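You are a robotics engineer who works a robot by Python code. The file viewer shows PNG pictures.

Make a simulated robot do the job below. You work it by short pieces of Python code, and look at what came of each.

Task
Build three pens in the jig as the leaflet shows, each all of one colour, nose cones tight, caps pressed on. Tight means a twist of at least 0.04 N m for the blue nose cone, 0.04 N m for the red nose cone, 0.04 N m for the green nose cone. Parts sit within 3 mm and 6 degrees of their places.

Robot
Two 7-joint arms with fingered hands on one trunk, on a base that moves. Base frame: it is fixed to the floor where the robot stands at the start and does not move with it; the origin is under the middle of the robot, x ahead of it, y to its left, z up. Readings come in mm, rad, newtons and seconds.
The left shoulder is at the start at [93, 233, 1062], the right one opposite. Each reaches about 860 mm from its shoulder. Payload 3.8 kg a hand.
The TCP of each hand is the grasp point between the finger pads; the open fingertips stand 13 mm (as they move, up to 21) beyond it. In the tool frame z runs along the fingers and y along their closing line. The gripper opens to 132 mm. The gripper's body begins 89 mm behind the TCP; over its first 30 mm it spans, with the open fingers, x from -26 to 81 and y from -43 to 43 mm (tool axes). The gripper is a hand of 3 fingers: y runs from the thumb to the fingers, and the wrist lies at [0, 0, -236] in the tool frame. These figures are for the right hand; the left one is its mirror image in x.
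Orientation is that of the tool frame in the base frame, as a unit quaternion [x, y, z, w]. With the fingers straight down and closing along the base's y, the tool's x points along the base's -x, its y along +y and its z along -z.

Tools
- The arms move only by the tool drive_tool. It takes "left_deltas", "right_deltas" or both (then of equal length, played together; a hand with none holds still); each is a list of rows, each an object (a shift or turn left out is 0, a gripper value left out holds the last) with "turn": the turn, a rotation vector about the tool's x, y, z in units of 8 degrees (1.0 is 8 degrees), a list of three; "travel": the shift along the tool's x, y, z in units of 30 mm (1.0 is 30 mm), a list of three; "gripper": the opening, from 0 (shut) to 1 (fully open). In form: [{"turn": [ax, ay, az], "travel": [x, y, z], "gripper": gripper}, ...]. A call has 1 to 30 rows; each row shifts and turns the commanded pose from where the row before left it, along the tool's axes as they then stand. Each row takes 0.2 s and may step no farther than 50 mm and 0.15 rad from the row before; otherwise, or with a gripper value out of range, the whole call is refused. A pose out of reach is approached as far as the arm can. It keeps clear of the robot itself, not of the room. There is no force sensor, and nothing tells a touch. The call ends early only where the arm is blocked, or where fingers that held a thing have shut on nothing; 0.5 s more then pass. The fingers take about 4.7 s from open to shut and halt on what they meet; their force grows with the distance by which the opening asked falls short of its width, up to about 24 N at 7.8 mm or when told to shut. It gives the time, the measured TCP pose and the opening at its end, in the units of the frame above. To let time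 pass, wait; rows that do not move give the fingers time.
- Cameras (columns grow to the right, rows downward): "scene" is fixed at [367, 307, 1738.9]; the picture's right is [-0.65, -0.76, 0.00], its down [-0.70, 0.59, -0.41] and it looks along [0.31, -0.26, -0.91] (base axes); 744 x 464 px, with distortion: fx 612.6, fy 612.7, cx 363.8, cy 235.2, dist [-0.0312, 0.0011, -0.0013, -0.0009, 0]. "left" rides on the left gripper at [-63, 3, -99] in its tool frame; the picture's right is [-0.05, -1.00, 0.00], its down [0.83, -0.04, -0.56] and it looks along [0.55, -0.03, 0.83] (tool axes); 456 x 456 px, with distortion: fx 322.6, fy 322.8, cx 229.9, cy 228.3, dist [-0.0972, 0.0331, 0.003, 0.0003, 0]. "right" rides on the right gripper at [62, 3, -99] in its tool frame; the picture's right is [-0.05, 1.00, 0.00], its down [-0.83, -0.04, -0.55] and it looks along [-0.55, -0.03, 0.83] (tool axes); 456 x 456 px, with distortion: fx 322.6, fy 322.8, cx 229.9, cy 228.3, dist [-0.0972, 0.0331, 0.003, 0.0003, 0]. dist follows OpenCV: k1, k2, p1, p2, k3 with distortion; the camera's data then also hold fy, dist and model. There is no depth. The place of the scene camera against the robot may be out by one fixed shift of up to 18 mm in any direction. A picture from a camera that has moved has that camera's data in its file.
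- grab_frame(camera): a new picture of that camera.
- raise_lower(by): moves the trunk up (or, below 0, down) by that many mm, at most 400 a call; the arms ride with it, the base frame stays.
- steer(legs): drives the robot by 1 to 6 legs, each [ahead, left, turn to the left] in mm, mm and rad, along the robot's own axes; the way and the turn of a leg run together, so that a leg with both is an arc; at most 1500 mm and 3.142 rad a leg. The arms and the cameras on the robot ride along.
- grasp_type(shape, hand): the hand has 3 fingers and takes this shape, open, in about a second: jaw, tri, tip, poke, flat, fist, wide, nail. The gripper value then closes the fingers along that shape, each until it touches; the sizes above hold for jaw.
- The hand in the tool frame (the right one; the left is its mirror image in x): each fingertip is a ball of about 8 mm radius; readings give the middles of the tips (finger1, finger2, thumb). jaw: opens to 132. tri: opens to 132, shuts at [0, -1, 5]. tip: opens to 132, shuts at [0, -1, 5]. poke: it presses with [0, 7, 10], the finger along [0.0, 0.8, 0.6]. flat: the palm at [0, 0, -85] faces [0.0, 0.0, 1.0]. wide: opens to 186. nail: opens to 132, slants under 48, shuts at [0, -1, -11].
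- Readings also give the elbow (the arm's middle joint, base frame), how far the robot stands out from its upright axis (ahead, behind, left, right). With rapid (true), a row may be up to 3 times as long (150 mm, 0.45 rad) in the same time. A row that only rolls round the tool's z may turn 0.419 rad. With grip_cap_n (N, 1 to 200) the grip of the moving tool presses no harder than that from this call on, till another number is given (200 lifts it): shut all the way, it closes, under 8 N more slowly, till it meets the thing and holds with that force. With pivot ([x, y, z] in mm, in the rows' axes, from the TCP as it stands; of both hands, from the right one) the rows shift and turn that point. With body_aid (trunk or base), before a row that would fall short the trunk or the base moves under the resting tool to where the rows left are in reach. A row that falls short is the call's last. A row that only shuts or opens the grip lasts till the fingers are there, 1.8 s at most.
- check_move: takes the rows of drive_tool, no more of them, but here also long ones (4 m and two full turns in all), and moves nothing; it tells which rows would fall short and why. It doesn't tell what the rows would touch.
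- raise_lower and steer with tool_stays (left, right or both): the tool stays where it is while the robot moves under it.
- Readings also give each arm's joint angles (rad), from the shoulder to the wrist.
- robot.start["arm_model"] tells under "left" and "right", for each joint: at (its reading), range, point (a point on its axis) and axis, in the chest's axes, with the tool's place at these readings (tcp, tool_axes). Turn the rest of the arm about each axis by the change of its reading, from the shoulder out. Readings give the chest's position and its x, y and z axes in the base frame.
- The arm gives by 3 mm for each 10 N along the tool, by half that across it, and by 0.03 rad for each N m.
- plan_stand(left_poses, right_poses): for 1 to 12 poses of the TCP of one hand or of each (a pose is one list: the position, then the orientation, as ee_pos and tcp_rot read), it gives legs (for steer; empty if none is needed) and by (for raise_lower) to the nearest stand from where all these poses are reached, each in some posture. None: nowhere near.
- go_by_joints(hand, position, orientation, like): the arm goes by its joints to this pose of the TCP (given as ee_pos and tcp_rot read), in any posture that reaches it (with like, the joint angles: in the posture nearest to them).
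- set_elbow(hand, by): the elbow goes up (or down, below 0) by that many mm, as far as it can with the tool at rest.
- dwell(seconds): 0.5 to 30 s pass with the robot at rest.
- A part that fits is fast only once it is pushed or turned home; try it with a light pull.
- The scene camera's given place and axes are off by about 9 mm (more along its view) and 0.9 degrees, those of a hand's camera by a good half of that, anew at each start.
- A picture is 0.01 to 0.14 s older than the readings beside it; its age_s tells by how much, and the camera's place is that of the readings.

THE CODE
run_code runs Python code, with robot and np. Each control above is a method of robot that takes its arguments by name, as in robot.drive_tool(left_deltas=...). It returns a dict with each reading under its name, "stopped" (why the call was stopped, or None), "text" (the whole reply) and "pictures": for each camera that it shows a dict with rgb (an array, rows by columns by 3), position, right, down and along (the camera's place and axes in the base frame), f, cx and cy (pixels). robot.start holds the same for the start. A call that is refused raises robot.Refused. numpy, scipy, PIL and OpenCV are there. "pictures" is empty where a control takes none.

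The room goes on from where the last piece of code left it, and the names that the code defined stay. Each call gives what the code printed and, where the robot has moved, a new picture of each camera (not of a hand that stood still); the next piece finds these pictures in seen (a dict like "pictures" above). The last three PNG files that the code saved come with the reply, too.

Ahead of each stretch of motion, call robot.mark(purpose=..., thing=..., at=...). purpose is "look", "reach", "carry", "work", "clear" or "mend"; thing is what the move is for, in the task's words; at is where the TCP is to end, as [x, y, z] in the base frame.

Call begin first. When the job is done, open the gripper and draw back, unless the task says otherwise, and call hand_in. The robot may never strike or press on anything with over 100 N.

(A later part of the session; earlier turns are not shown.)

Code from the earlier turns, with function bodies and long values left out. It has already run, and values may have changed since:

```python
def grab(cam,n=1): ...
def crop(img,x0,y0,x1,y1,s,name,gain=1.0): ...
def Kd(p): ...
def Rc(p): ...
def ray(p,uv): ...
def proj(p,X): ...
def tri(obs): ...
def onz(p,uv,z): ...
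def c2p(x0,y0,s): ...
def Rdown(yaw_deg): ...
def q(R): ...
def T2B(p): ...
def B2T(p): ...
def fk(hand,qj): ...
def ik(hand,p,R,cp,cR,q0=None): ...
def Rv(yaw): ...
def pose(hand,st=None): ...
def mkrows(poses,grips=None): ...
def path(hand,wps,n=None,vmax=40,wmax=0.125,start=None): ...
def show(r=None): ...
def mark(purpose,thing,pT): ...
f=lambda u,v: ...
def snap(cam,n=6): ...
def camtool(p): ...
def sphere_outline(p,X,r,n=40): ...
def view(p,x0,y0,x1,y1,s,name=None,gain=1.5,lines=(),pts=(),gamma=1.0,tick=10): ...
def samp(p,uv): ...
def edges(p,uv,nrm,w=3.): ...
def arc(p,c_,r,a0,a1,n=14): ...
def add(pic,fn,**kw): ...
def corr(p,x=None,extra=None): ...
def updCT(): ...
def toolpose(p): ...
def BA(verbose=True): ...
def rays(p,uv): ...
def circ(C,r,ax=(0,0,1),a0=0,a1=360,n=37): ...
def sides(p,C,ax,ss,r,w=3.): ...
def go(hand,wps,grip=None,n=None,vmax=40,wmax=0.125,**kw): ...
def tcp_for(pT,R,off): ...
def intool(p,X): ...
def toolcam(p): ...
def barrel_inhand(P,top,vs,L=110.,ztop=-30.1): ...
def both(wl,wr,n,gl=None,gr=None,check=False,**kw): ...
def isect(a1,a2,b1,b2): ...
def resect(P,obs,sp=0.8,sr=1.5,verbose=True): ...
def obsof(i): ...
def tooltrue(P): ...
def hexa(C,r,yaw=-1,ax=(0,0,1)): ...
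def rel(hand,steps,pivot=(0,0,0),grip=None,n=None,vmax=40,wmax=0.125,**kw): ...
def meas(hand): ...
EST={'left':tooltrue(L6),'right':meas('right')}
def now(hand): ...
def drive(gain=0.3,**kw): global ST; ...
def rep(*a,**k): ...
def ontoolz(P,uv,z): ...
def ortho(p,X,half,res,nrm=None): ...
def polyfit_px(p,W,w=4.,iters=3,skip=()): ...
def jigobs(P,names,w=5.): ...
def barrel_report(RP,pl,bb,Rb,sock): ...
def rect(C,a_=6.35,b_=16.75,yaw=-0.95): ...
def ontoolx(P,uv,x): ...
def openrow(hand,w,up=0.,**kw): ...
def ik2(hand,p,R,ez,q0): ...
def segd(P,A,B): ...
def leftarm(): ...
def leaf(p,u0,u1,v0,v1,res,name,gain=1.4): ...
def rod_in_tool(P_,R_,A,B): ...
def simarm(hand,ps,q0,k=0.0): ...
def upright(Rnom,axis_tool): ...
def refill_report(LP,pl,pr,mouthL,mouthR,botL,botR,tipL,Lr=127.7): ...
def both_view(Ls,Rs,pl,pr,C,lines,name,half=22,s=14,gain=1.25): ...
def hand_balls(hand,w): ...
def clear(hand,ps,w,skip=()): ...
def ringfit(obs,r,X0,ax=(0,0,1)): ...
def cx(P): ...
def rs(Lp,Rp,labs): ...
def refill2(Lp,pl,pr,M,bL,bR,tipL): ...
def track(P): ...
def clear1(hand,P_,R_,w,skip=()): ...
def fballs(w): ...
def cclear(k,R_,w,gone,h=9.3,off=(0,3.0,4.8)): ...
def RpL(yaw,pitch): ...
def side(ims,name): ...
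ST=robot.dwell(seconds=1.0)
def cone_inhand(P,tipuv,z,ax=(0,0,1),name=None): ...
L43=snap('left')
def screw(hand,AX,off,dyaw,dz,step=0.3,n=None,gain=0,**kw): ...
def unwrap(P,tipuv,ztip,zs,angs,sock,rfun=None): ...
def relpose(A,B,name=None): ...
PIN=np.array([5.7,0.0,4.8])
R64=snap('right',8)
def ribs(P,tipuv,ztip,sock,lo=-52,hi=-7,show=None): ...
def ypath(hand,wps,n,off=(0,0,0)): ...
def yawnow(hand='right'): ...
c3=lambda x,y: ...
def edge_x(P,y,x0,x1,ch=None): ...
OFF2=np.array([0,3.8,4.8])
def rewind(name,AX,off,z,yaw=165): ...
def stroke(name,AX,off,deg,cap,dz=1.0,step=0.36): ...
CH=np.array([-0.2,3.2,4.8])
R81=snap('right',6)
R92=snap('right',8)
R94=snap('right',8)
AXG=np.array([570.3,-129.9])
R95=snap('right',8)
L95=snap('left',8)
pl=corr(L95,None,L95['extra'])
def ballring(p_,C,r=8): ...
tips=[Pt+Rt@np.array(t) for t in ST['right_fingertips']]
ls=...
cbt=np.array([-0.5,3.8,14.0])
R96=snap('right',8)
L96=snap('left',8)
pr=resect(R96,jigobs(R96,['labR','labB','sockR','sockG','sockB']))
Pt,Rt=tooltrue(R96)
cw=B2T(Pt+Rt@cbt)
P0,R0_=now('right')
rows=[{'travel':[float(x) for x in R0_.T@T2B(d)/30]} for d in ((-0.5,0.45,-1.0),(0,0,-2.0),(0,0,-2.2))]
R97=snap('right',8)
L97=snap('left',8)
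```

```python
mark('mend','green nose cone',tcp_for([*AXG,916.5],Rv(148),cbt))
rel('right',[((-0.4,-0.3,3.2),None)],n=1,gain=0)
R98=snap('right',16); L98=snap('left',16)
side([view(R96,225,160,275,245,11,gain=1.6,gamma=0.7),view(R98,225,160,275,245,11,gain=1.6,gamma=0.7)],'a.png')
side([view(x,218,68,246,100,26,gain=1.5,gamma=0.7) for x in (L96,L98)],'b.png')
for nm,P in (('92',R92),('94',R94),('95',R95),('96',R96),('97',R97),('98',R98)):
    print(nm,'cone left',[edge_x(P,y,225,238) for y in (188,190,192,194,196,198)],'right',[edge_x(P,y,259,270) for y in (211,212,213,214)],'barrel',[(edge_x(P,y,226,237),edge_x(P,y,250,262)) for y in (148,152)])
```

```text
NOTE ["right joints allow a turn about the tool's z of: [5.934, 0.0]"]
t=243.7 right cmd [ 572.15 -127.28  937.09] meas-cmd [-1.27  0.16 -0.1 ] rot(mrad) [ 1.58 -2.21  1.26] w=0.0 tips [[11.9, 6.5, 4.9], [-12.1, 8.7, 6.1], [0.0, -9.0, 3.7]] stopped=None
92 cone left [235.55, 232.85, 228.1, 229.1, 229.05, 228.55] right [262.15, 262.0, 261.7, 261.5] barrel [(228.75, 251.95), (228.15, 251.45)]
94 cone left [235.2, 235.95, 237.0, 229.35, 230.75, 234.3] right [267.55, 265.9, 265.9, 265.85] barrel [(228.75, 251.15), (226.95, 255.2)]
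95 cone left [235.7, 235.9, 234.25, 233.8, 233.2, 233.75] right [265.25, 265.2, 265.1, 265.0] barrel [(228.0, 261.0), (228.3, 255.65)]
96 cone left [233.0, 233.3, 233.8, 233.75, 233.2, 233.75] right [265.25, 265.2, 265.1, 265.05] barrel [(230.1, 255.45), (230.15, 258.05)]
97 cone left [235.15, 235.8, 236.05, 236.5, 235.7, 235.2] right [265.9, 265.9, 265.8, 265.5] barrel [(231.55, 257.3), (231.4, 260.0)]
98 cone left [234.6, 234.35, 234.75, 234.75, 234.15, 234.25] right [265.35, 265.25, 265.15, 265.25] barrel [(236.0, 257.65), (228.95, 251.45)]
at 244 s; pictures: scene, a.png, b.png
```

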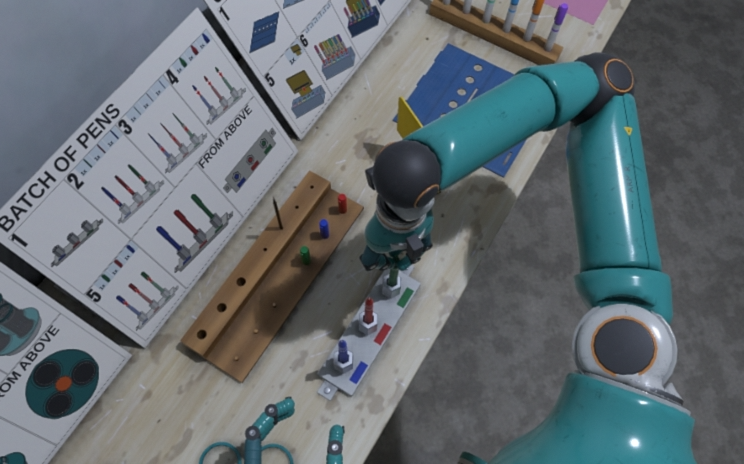

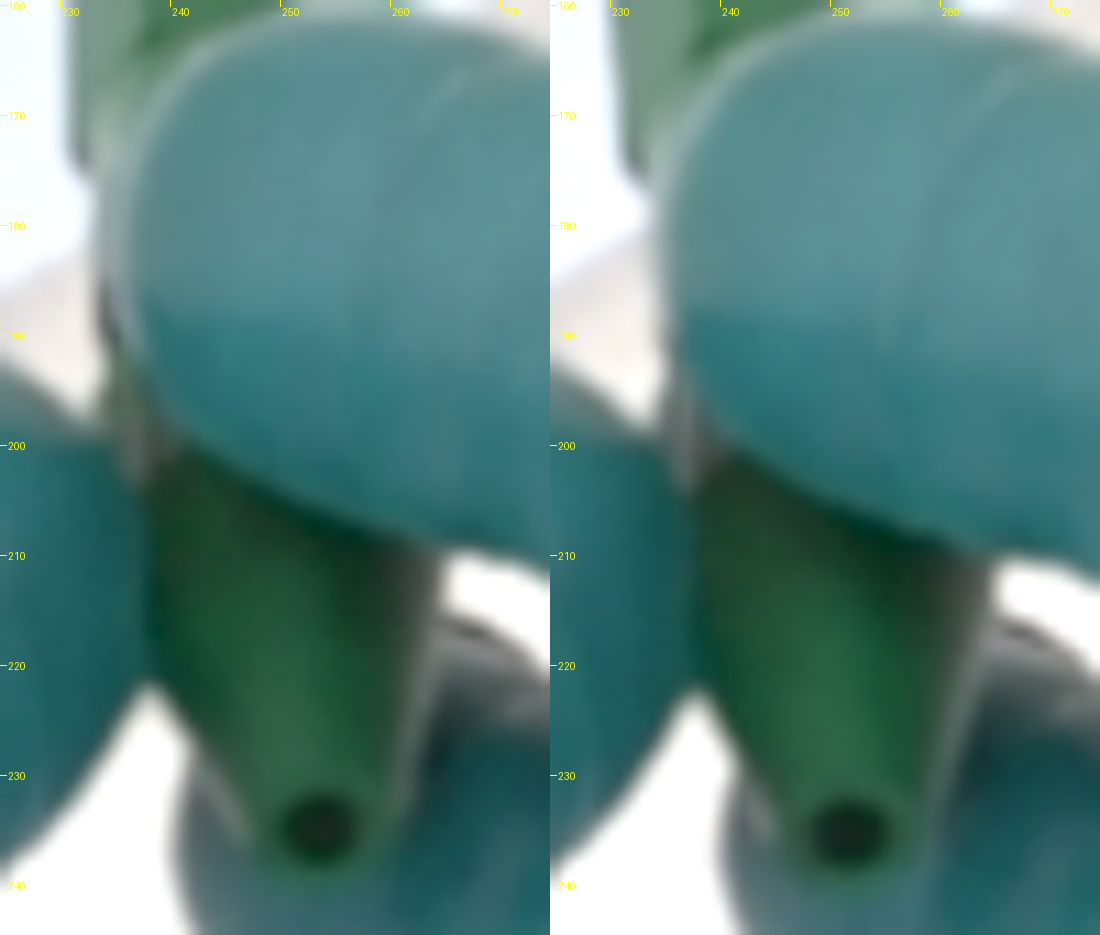

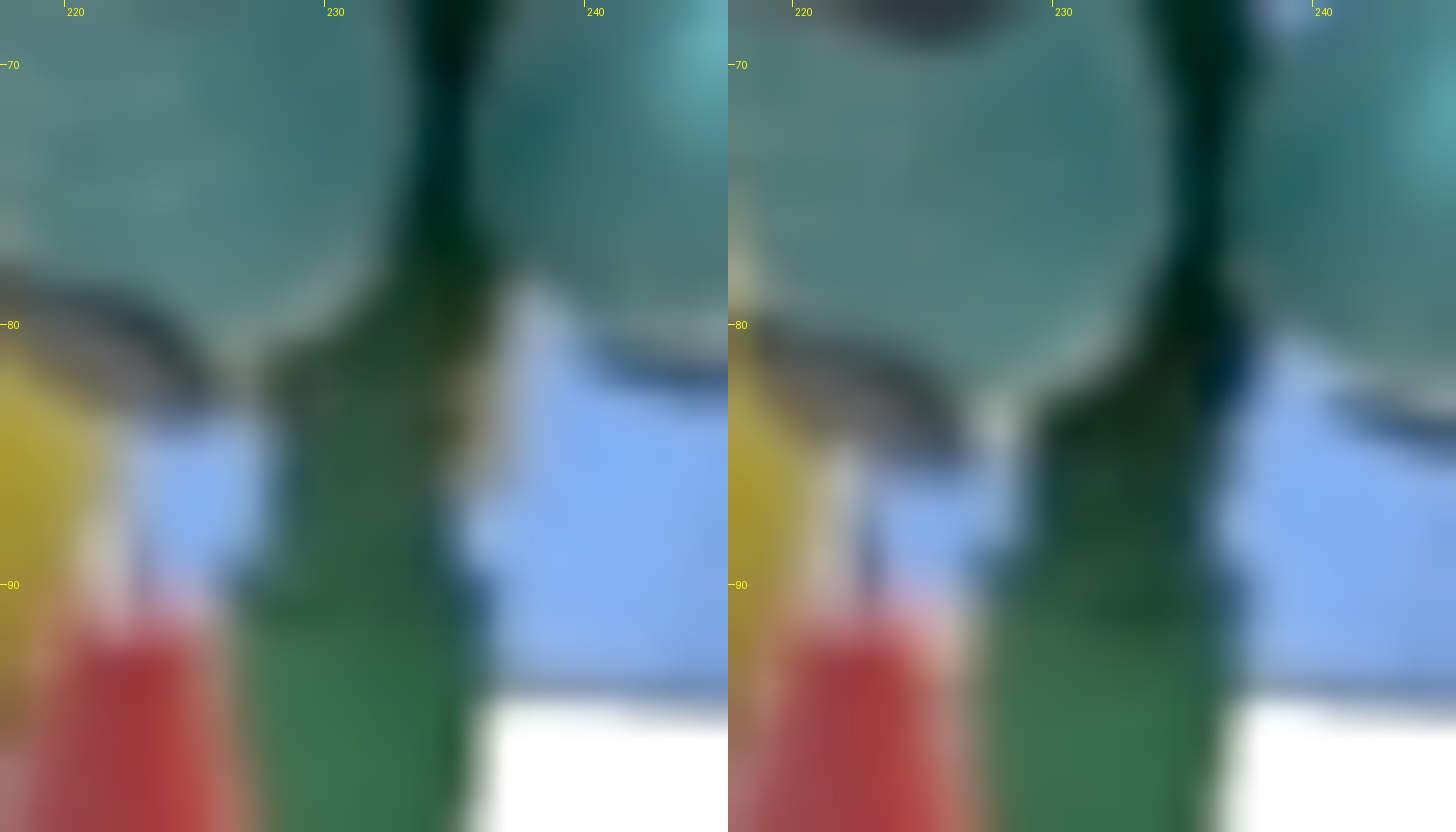

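```python
P0,R0_=now('right')
rows=[{'travel':[float(x) for x in R0_.T@T2B(d)/30]} for d in ((0,0,-1.0),(0,0,-1.6))]
drive(right_deltas=rows,gain=0)
R99=snap('right',16); L99=snap('left',16)
side([view(R98,225,160,275,245,10,gain=1.6,gamma=0.7),view(R99,225,160,275,245,10,gain=1.6,gamma=0.7),view(L99,218,68,246,100,26,gain=1.5,gamma=0.7)],'a.png')
```

```text
NOTE ["right joints allow a turn about the tool's z of: [5.934, 0.0]"]
t=244.4 right cmd [ 572.15 -127.28  934.49] meas-cmd [-0.77  1.36  1.51] rot(mrad) [ 2.19 -2.5   0.55] w=0.0 tips [[11.9, 6.5, 4.9], [-12.1, 8.7, 6.1], [0.0, -9.0, 3.7]] stopped=None
at 244 s; pictures: scene, a.png
```

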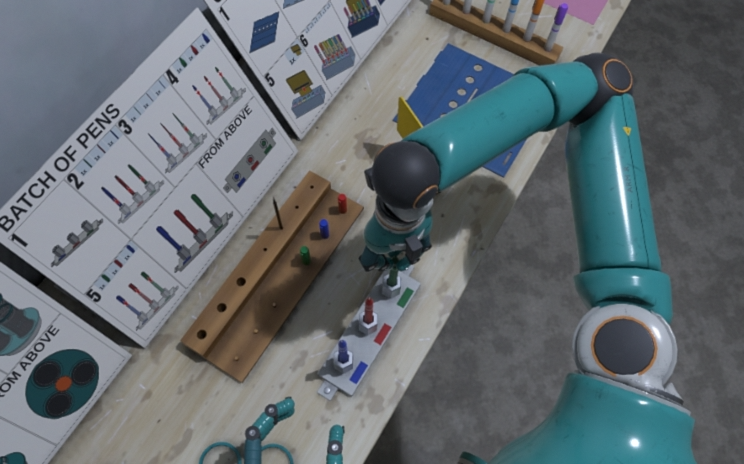

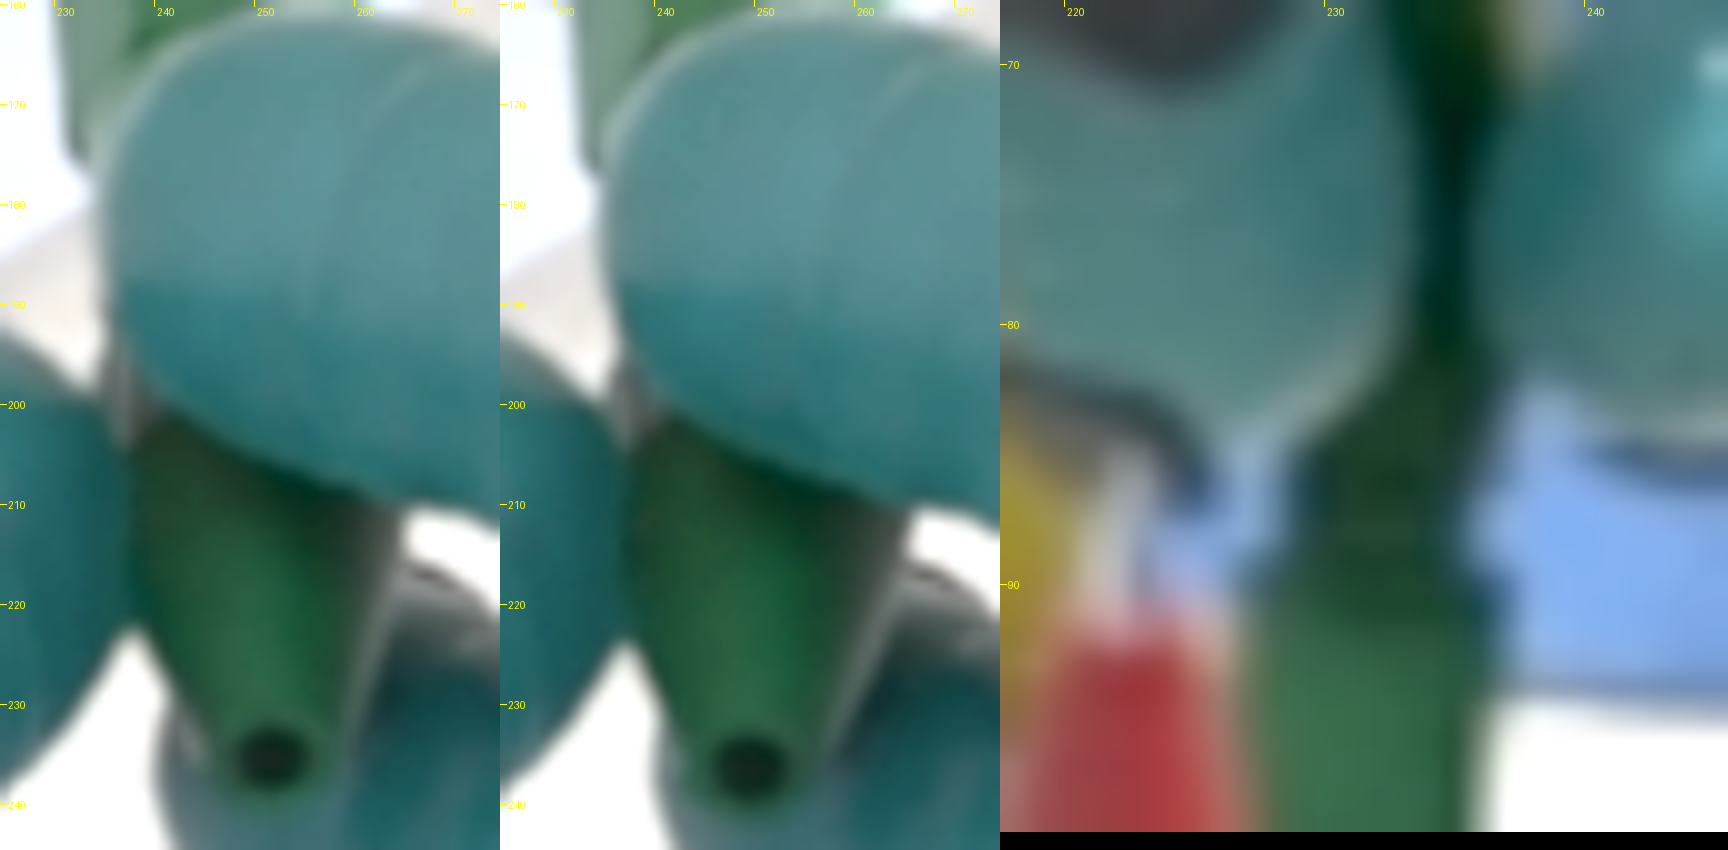

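```python
drive(right_deltas=[{'gripper':14/132}],gain=0)
R100=snap('right',12); L100=snap('left',12)
side([view(R100,215,150,280,245,10,gain=1.6,gamma=0.7),view(L100,214,50,250,105,17,gain=1.5,gamma=0.7)],'a.png')
```

```text
NOTE ["right joints allow a turn about the tool's z of: [5.934, 0.0]"]
t=245.5 right cmd [ 572.15 -127.28  934.49] meas-cmd [-0.64  1.13  0.32] rot(mrad) [ 1.99 -1.25  1.03] w=15.9 tips [[12.7, 15.2, 5.0], [-12.4, 16.5, 4.5], [-0.4, -17.0, 3.4]] stopped=None
at 246 s; pictures: scene, right, a.png
```

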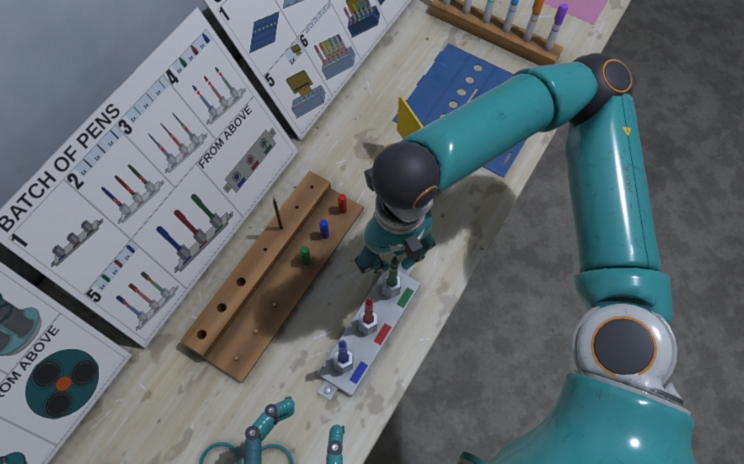

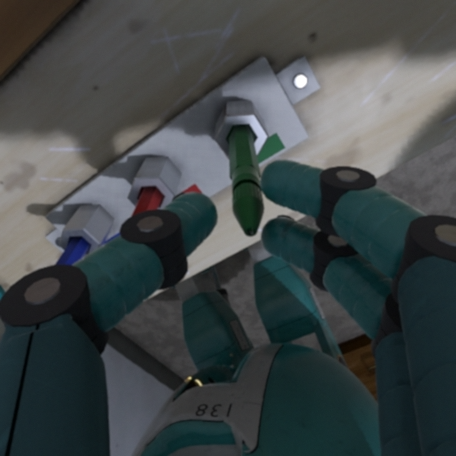

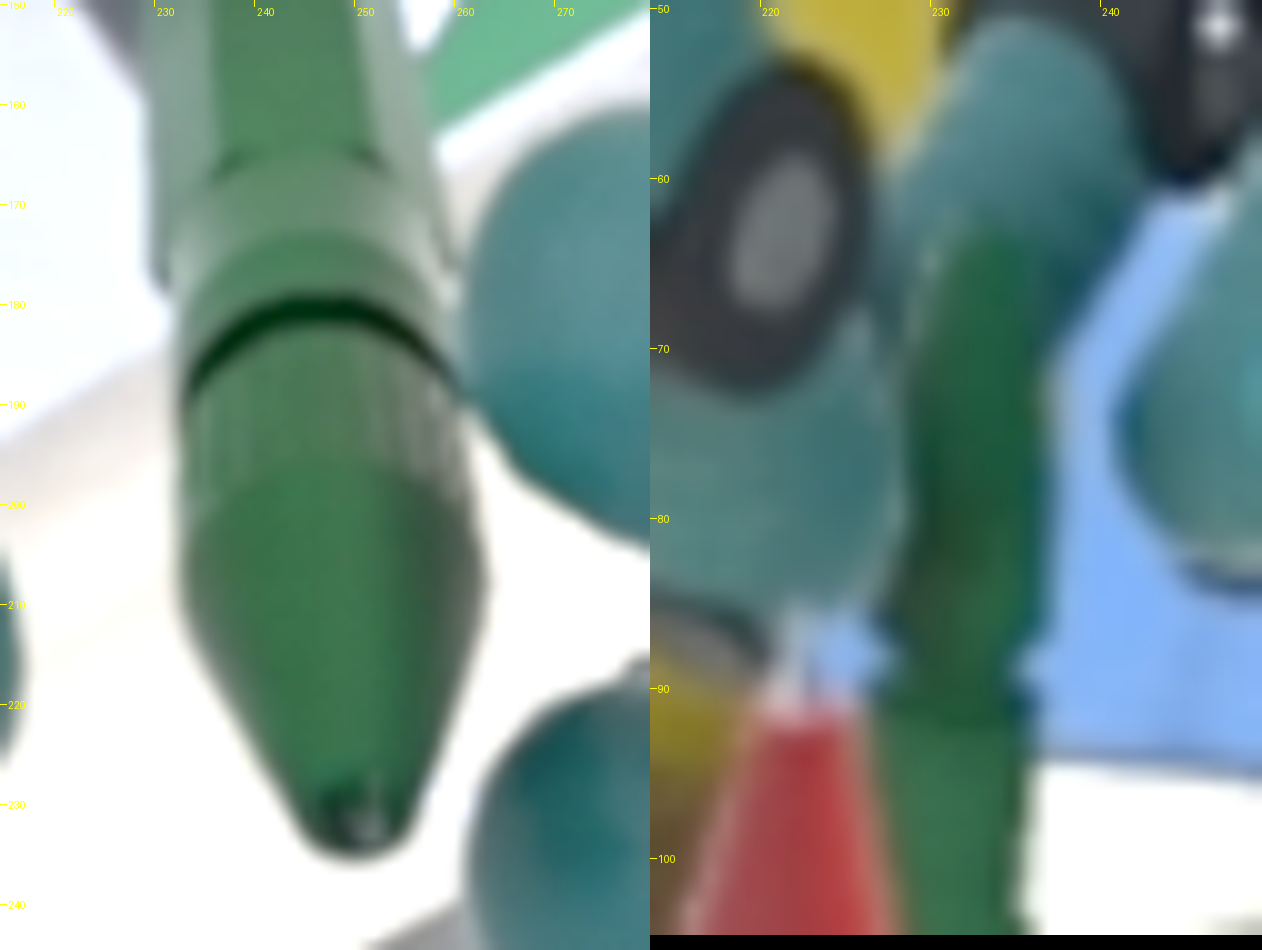

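```python
AXG=np.array([570.1,-130.0])
tg=tcp_for([*AXG,922.6],Rv(148),CH); mark('reach','green nose cone',tg)
go('right',[(tg,Rv(148))],n=2,gain=0)
mark('work','green nose cone',tcp_for([*AXG,920.5],Rv(-197),OFF2))
drive(right_deltas=[{'gripper':0.0}],grip_cap_n=4,gain=0)
screw('right',AXG,OFF2,345,(1.2,1.0),step=0.36); R101=snap('right',4)
def rewind(name,AX,off,z,deg,rapid=False):
    mark('reach',name,tcp_for([*AX,z],Rv(yawnow()+deg),off))
    drive(right_deltas=[{'gripper':16/132}],gain=0)
    P0,R0_=now('right'); z0=(P0+R0_@off)[2]
    screw('right',AX,off,-deg,(0,z0-z),step=0.4,gain=0.0,**({'rapid':True} if rapid else {}))
rewind('green nose cone',AXG,CH,921.5,345); R102=snap('right',6)
side([view(x,215,160,285,265,8,gain=1.8,gamma=0.7) for x in (R101,R102,R81)],'a.png')
```

```text
NOTE ["right joints allow a turn about the tool's z of: [5.934, 0.0]"]
t=246.3 right cmd [ 571.97 -127.39  927.4 ] meas-cmd [-0.97  1.73  0.43] rot(mrad) [5.65 0.22 6.16] w=15.5 tips [[12.7, 15.2, 5.0], [-11.8, 15.4, 4.6], [-0.4, -17.0, 3.4]] stopped=None
NOTE ["right joints allow a turn about the tool's z of: [5.934, 0.0]"]
t=247.8 right cmd [ 571.97 -127.39  927.4 ] meas-cmd [-1.    1.72  0.56] rot(mrad) [ 5.03 -0.88  7.31] w=0.3 tips [[12.1, 9.2, 4.8], [-11.9, 7.3, 5.2], [-0.2, -8.3, 4.3]] stopped=None
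yaw -212.0 -> -557.0 pivot from [ 569.95 -130.61  922.6 ] rows 18
NOTE ["right joints allow a turn about the tool's z of: [0.0, -6.109]"]
t=252.0 right cmd [ 571.21 -126.37  925.2 ] meas-cmd [-0.51  0.84  0.31] rot(mrad) [ 3.58 -0.11  2.1 ] w=0.3 tips [[12.8, 7.9, 4.5], [-12.1, 6.4, 5.3], [0.8, -6.8, 4.1]] stopped=None
NOTE ["right joints allow a turn about the tool's z of: [0.0, -6.109]"]
t=253.1 right cmd [ 571.21 -126.37  925.2 ] meas-cmd [-0.5   0.75  0.07] rot(mrad) [3.49 0.06 2.28] w=16.8 tips [[12.3, 17.9, 4.8], [-12.3, 16.1, 4.8], [0.4, -17.3, 3.6]] stopped=None
yaw -197.0 -> 148.0 pivot from [ 570.08 -129.37  920.4 ] rows 17
NOTE ["right joints allow a turn about the tool's z of: [5.934, 0.0]"]
t=257.0 right cmd [ 571.97 -127.39  926.3 ] meas-cmd [-0.55  0.77  0.42] rot(mrad) [ 3.39 -0.58  7.22] w=16.5 tips [[12.0, 16.2, 4.5], [-12.3, 16.1, 4.8], [0.4, -17.3, 3.6]] stopped=None
at 257 s; pictures: scene, right, a.png
```

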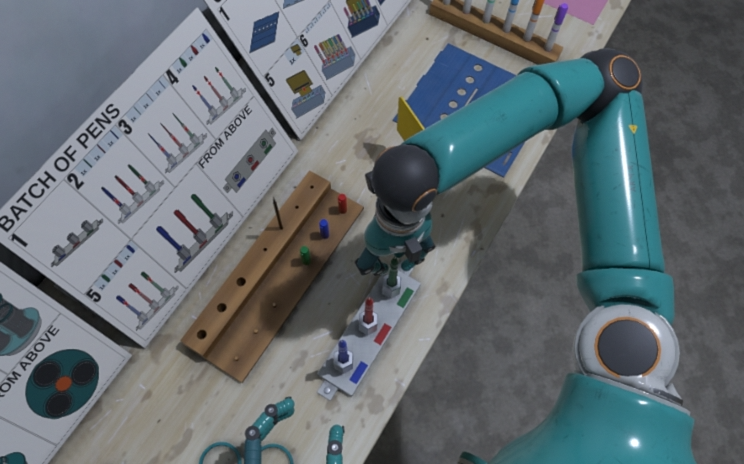

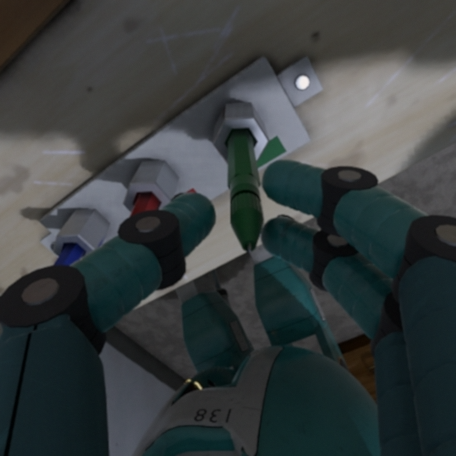

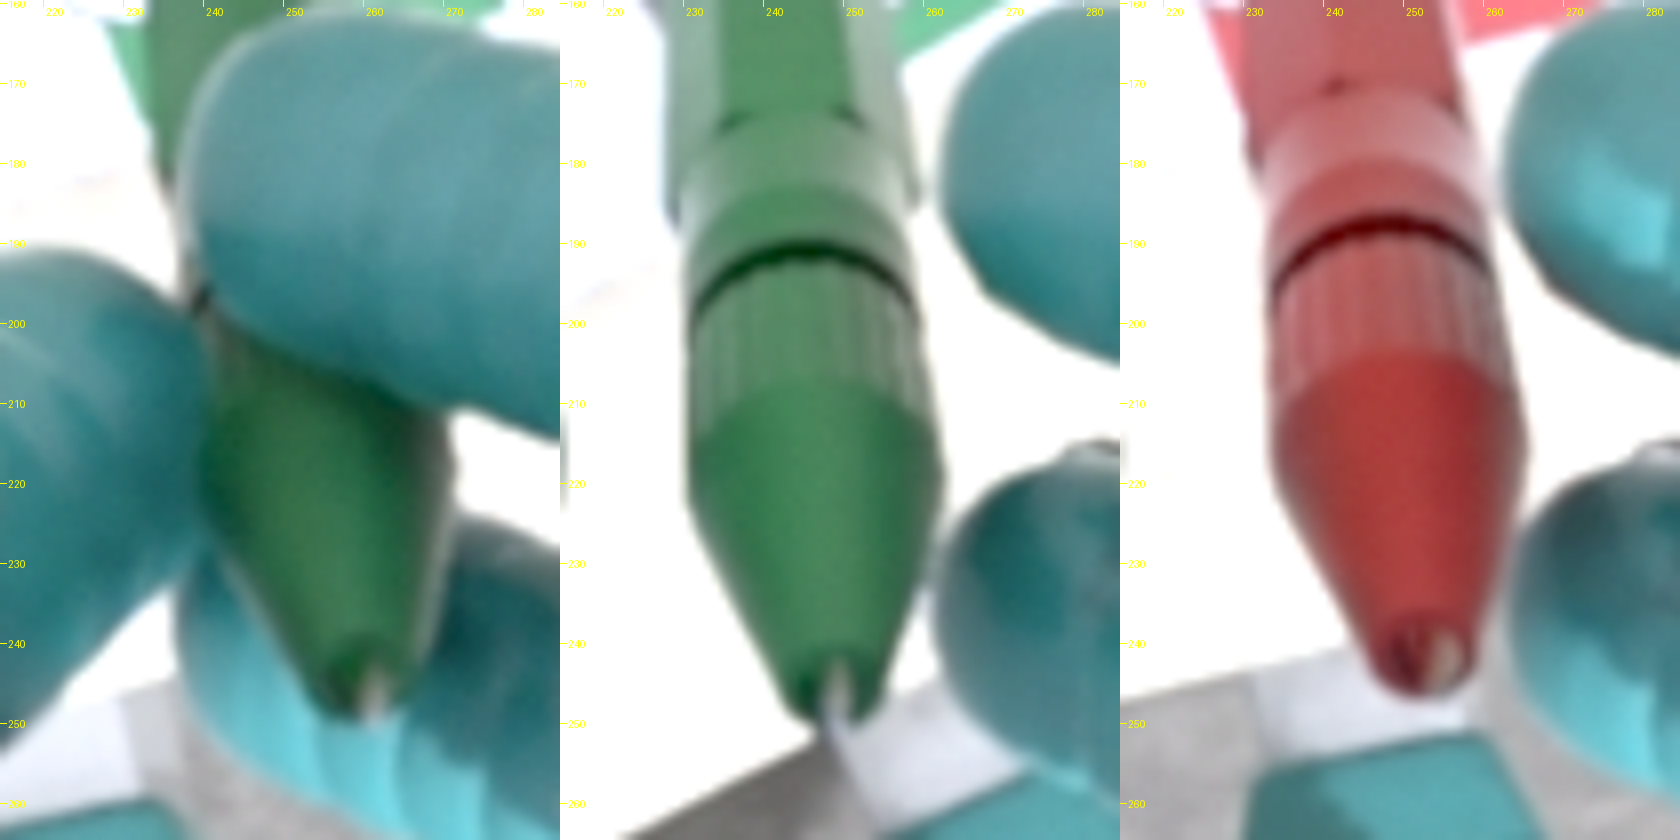

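```python
stroke('green nose cone',AXG,OFF2,345,4)
rewind('green nose cone',AXG,CH,920.5,345); R103=snap('right',4)
stroke('green nose cone',AXG,OFF2,345,4,dz=0.8)
rewind('green nose cone',AXG,PIN,920.5,235,rapid=True); R104=snap('right',10); pc=toolcam(R104)
side([view(R103,205,150,285,265,8,gain=1.8,gamma=0.7),view(R104,205,150,285,265,8,gain=1.8,gamma=0.7,pts=[proj(pc,np.array([5.7,0,-13.0]))])],'a.png')
```

```text
NOTE ["right joints allow a turn about the tool's z of: [5.934, 0.0]"]
t=258.3 right cmd [ 571.97 -127.39  926.3 ] meas-cmd [-0.51  0.85  0.4 ] rot(mrad) [ 3.14 -0.82  3.53] w=0.9 tips [[11.3, 8.0, 5.3], [-11.8, 6.8, 3.9], [-0.7, -9.6, 2.8]] stopped=None
yaw -212.0 -> -557.0 pivot from [ 569.95 -130.61  921.5 ] rows 18
NOTE ["right joints allow a turn about the tool's z of: [0.0, -6.109]"]
t=262.4 right cmd [ 571.21 -126.37  925.1 ] meas-cmd [-1.08  0.83 -0.54] rot(mrad) [ 3.36 -0.15  3.36] w=0.1 tips [[12.4, 7.3, 4.6], [-11.7, 5.5, 5.4], [0.0, -9.2, 3.9]] stopped=None
NOTE ["right joints allow a turn about the tool's z of: [0.0, -6.109]"]
t=263.4 right cmd [ 571.21 -126.37  925.1 ] meas-cmd [-1.15  0.74 -0.69] rot(mrad) [ 3.29 -0.8   5.26] w=18.0 tips [[12.0, 17.1, 4.0], [-12.1, 17.2, 4.8], [0.3, -17.5, 4.6]] stopped=None
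yaw -197.0 -> 148.0 pivot from [ 570.08 -129.37  920.3 ] rows 17
NOTE ["right joints allow a turn about the tool's z of: [5.934, 0.0]"]
t=267.3 right cmd [ 571.97 -127.39  925.3 ] meas-cmd [-0.85  0.04 -1.36] rot(mrad) [3.77 3.91 7.38] w=17.4 tips [[12.0, 17.1, 4.0], [-11.7, 15.9, 5.0], [0.3, -17.5, 4.6]] stopped=None
NOTE ["right joints allow a turn about the tool's z of: [5.934, 0.0]"]
t=268.6 right cmd [ 571.97 -127.39  925.3 ] meas-cmd [-1.31  0.39 -0.89] rot(mrad) [4.21 3.95 3.62] w=0.9 tips [[12.5, 10.4, 5.1], [-12.0, 7.7, 5.0], [-0.3, -7.9, 4.3]] stopped=None
yaw -212.0 -> -557.0 pivot from [ 569.95 -130.61  920.5 ] rows 18
NOTE ["right joints allow a turn about the tool's z of: [0.0, -5.934]"]
t=272.6 right cmd [ 571.21 -126.37  924.3 ] meas-cmd [-0.41  0.37 -0.07] rot(mrad) [2.1  6.35 2.54] w=0.2 tips [[12.0, 10.2, 6.3], [-12.2, 6.8, 4.6], [-0.4, -7.0, 3.5]] stopped=None
NOTE ["right joints allow a turn about the tool's z of: [0.0, -5.934]"]
t=273.7 right cmd [ 571.21 -126.37  924.3 ] meas-cmd [-1.3   0.82 -0.82] rot(mrad) [2.29 5.48 6.73] w=17.2 tips [[12.5, 15.3, 4.5], [-12.0, 15.1, 5.3], [0.4, -16.9, 3.7]] stopped=None
yaw -197.0 -> 38.0 pivot from [ 576.66 -128.03  919.5 ] rows 12
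NOTE ["right joints allow a turn about the tool's z of: [4.014, -1.92]"]
t=276.6 right cmd [ 574.59 -126.49  925.3 ] meas-cmd [-1.11 -0.72  0.06] rot(mrad) [1.32 2.21 8.28] w=16.7 tips [[12.5, 15.3, 4.5], [-12.0, 15.1, 5.3], [0.4, -16.9, 3.7]] stopped=None
at 277 s; pictures: scene, right, a.png
```

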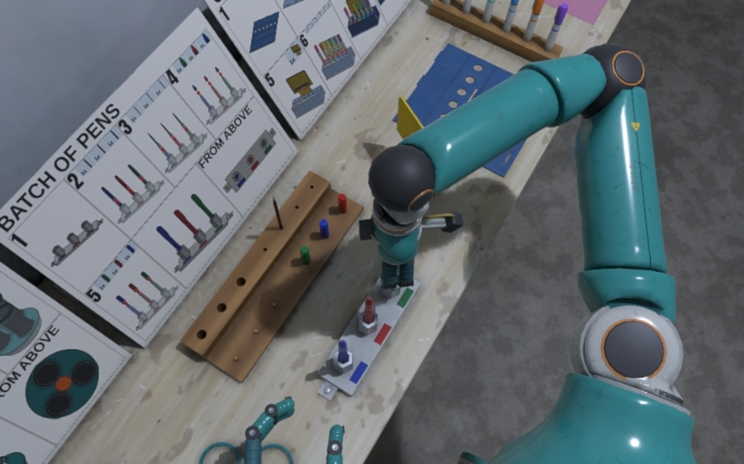

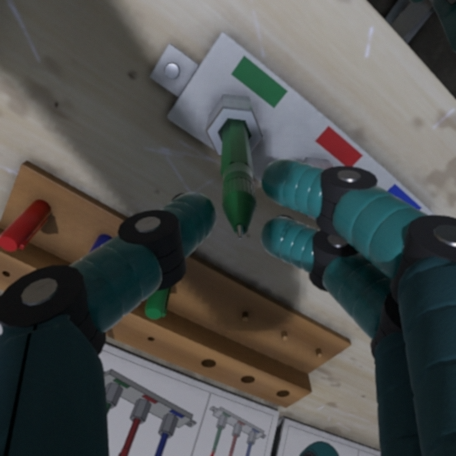

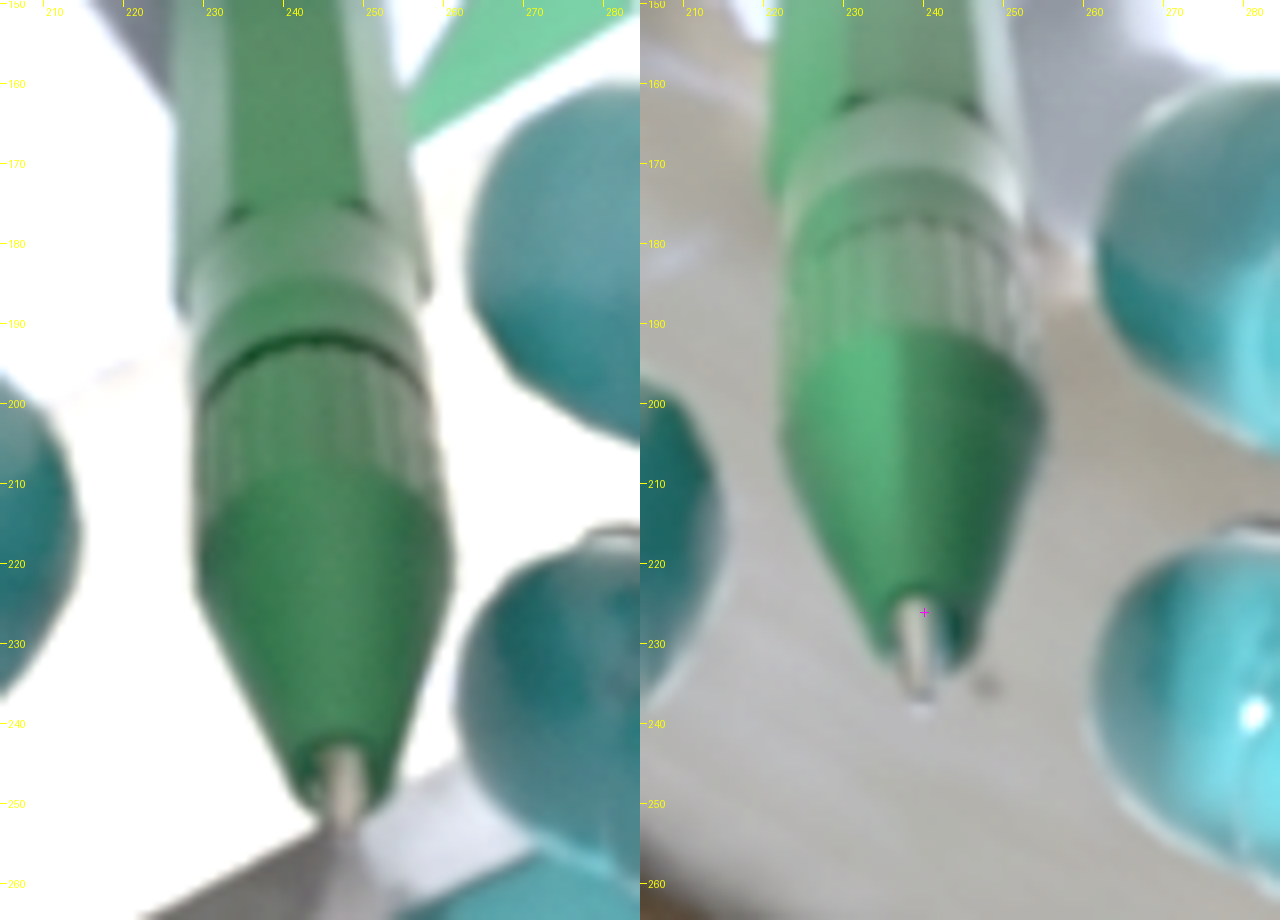

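```python
PIN2=np.array([6.0,0.6,4.8])
stroke('green nose cone',AXG,PIN2,105,12,dz=0.0,step=0.22); R105=snap('right',10)
side([view(R105,205,150,285,265,8,gain=1.8,gamma=0.7)],'a.png')
```

```text
NOTE ["right joints allow a turn about the tool's z of: [4.014, -1.92]"]
t=278.1 right cmd [ 574.59 -126.49  925.3 ] meas-cmd [-1.6  -1.27 -0.17] rot(mrad) [-0.38  3.29  2.93] w=4.0 tips [[12.0, 10.1, 4.5], [-11.7, 1.2, 3.0], [-0.1, -9.7, 3.6]] stopped=None
yaw 38.0 -> -67.0 pivot from [ 569.49 -129.71  920.5 ] rows 10
NOTE ["right joints allow a turn about the tool's z of: [2.269, -3.665]"]
t=280.5 right cmd [ 571.89 -135.76  925.1 ] meas-cmd [-0.17  1.85  0.26] rot(mrad) [ 6.91 -1.15  0.99] w=3.9 tips [[12.2, 9.9, 6.1], [-11.8, 3.5, 2.8], [0.5, -11.2, 3.3]] stopped=None
at 280 s; pictures: scene, right, a.png
```

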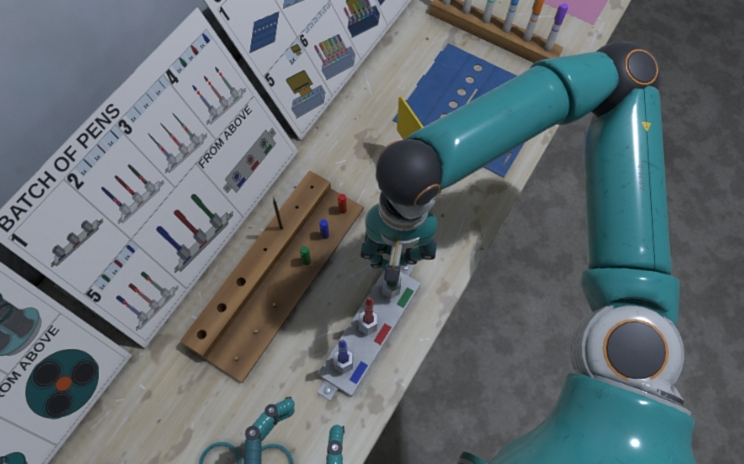

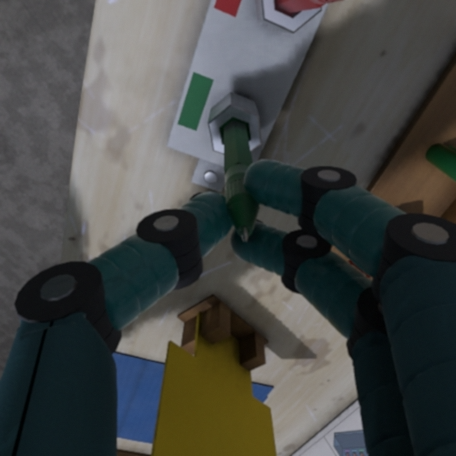

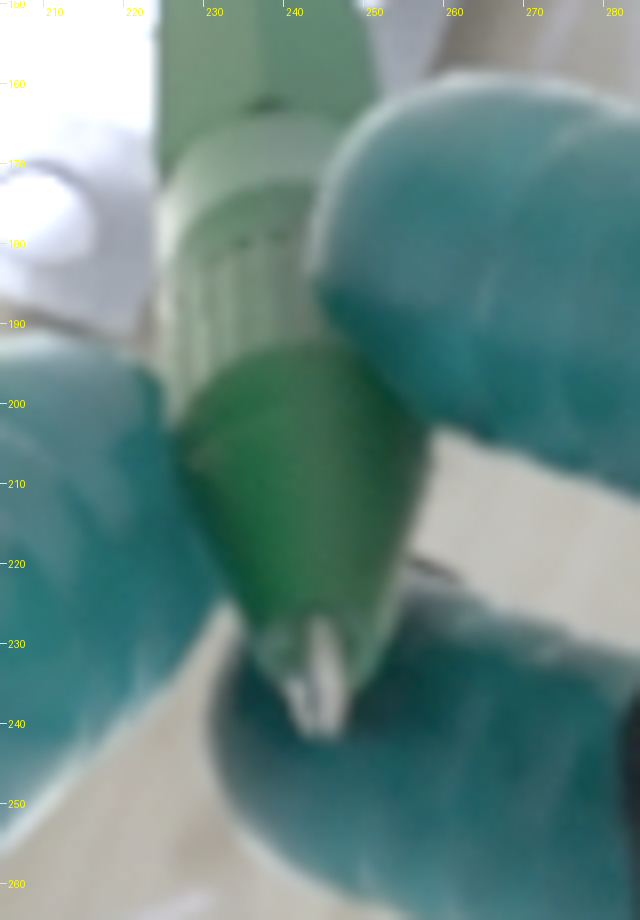

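```python
screw('right',AXG,PIN2,22.5,(0.,0.),n=3); R106=snap('right',10)
side([view(x,215,155,265,245,11,gain=1.7,gamma=0.75) for x in (R105,R106)],'a.png')
```

```text
yaw -67.0 -> -89.5 pivot from [ 570.1 -130.   920.3] rows 3
NOTE ["right joints allow a turn about the tool's z of: [1.92, -4.189]"]
t=281.5 right cmd [ 569.55 -136.01  925.1 ] meas-cmd [-1.04  1.3   0.56] rot(mrad) [4.44 0.91 2.76] w=2.7 tips [[12.3, 9.4, 4.7], [-12.4, 3.7, 3.9], [-0.6, -10.0, 4.1]] stopped=None
at 281 s; pictures: scene, right, a.png
```

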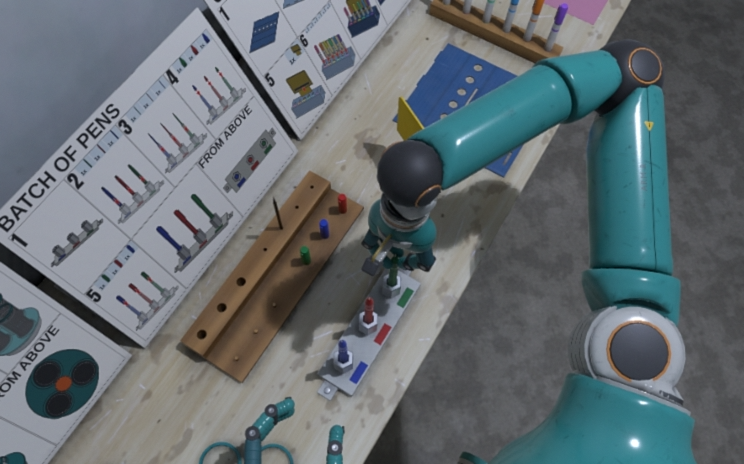

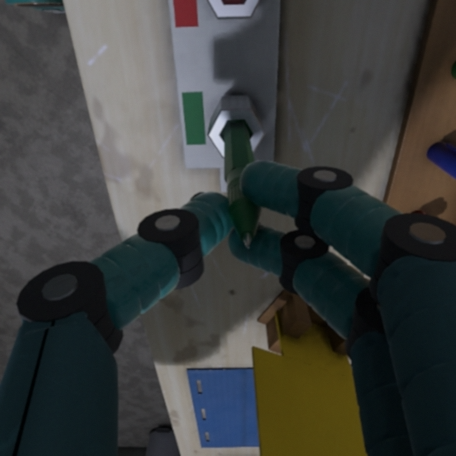

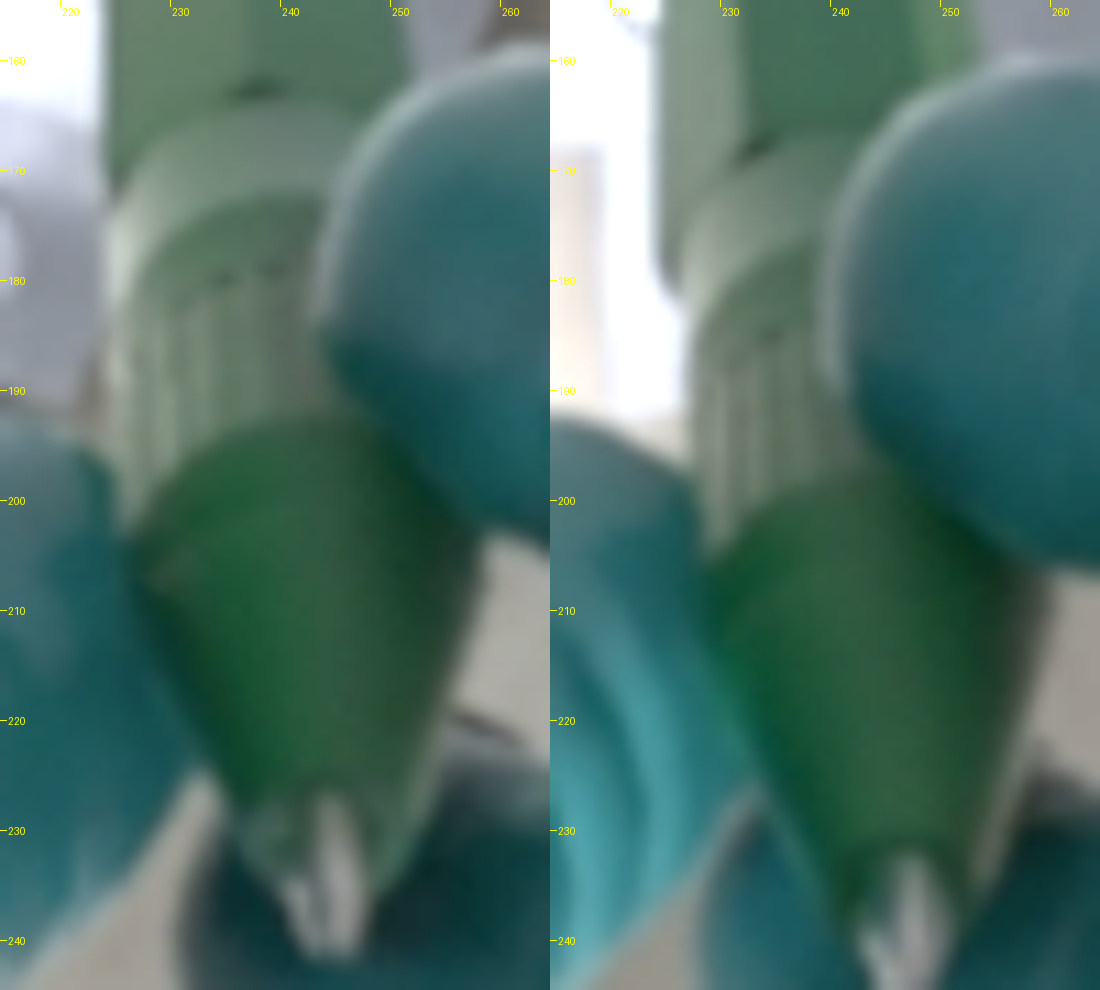

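```python
side([ribs(P,uv,937.9,AXG,lo=10,hi=55) for P,uv in ((R104,(240.2,228.0)),(R105,(244.0,231.0)),(R106,(246.6,236.3)))],'a.png')
```

```text
az -140.7 rib phase 13.5 amp 0.55 hex corners [-41.   20.5] rib-hex [9.5 8. ] world hex [58.3 59.8] world rib 7.8
az 115.7 rib phase 10.4 amp 1.34 hex corners [-38.5   0. ] rib-hex [ 3.9 10.4] world hex [17.2 55.7] world rib 6.1
az 92.7 rib phase 8.2 amp 1.03 hex corners [-9.5 35.5] rib-hex [2.7 2.7] world hex [23.2  8.2] world rib 10.9
at 281 s; pictures: a.png
```

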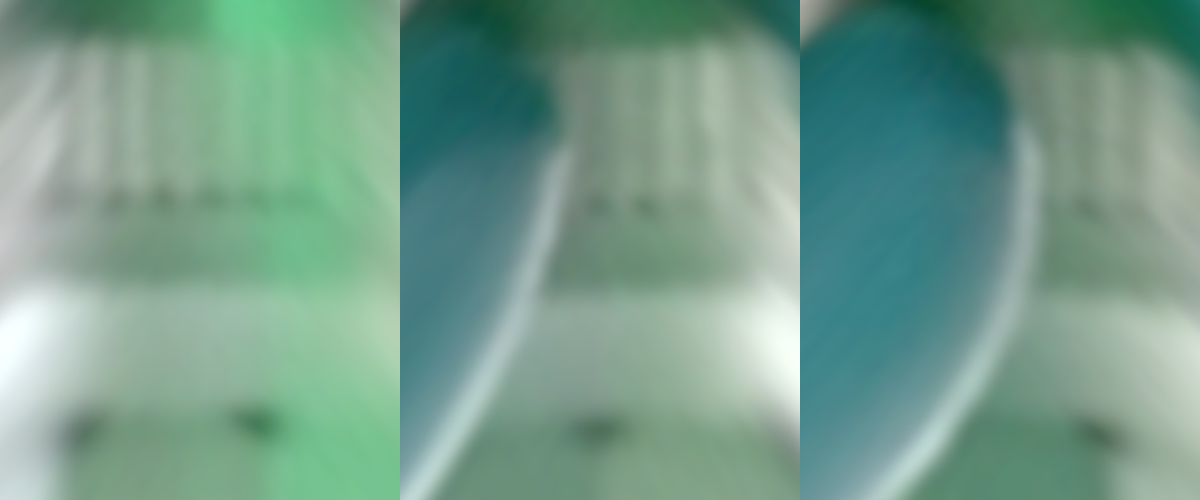

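```python
mark('mend','green nose cone',B2T(now('right')[0]))
drive(right_deltas=[{'gripper':15/132}],gain=0)
R107=snap('right',10); pc=toolcam(R107)
side([view(R107,205,150,285,265,8,gain=1.8,gamma=0.7,pts=[proj(pc,np.array([5.9,0,-13.0]))]),view(R64,205,150,285,265,8,gain=1.8,gamma=0.7)],'a.png')
```

```text
NOTE ["right joints allow a turn about the tool's z of: [1.92, -4.189]"]
t=282.6 right cmd [ 569.55 -136.01  925.1 ] meas-cmd [-0.27  0.19  0.59] rot(mrad) [3.23 0.71 3.25] w=15.3 tips [[12.0, 16.5, 4.8], [-11.5, 13.8, 5.0], [0.4, -16.3, 4.2]] stopped=None
at 283 s; pictures: scene, right, a.png
```

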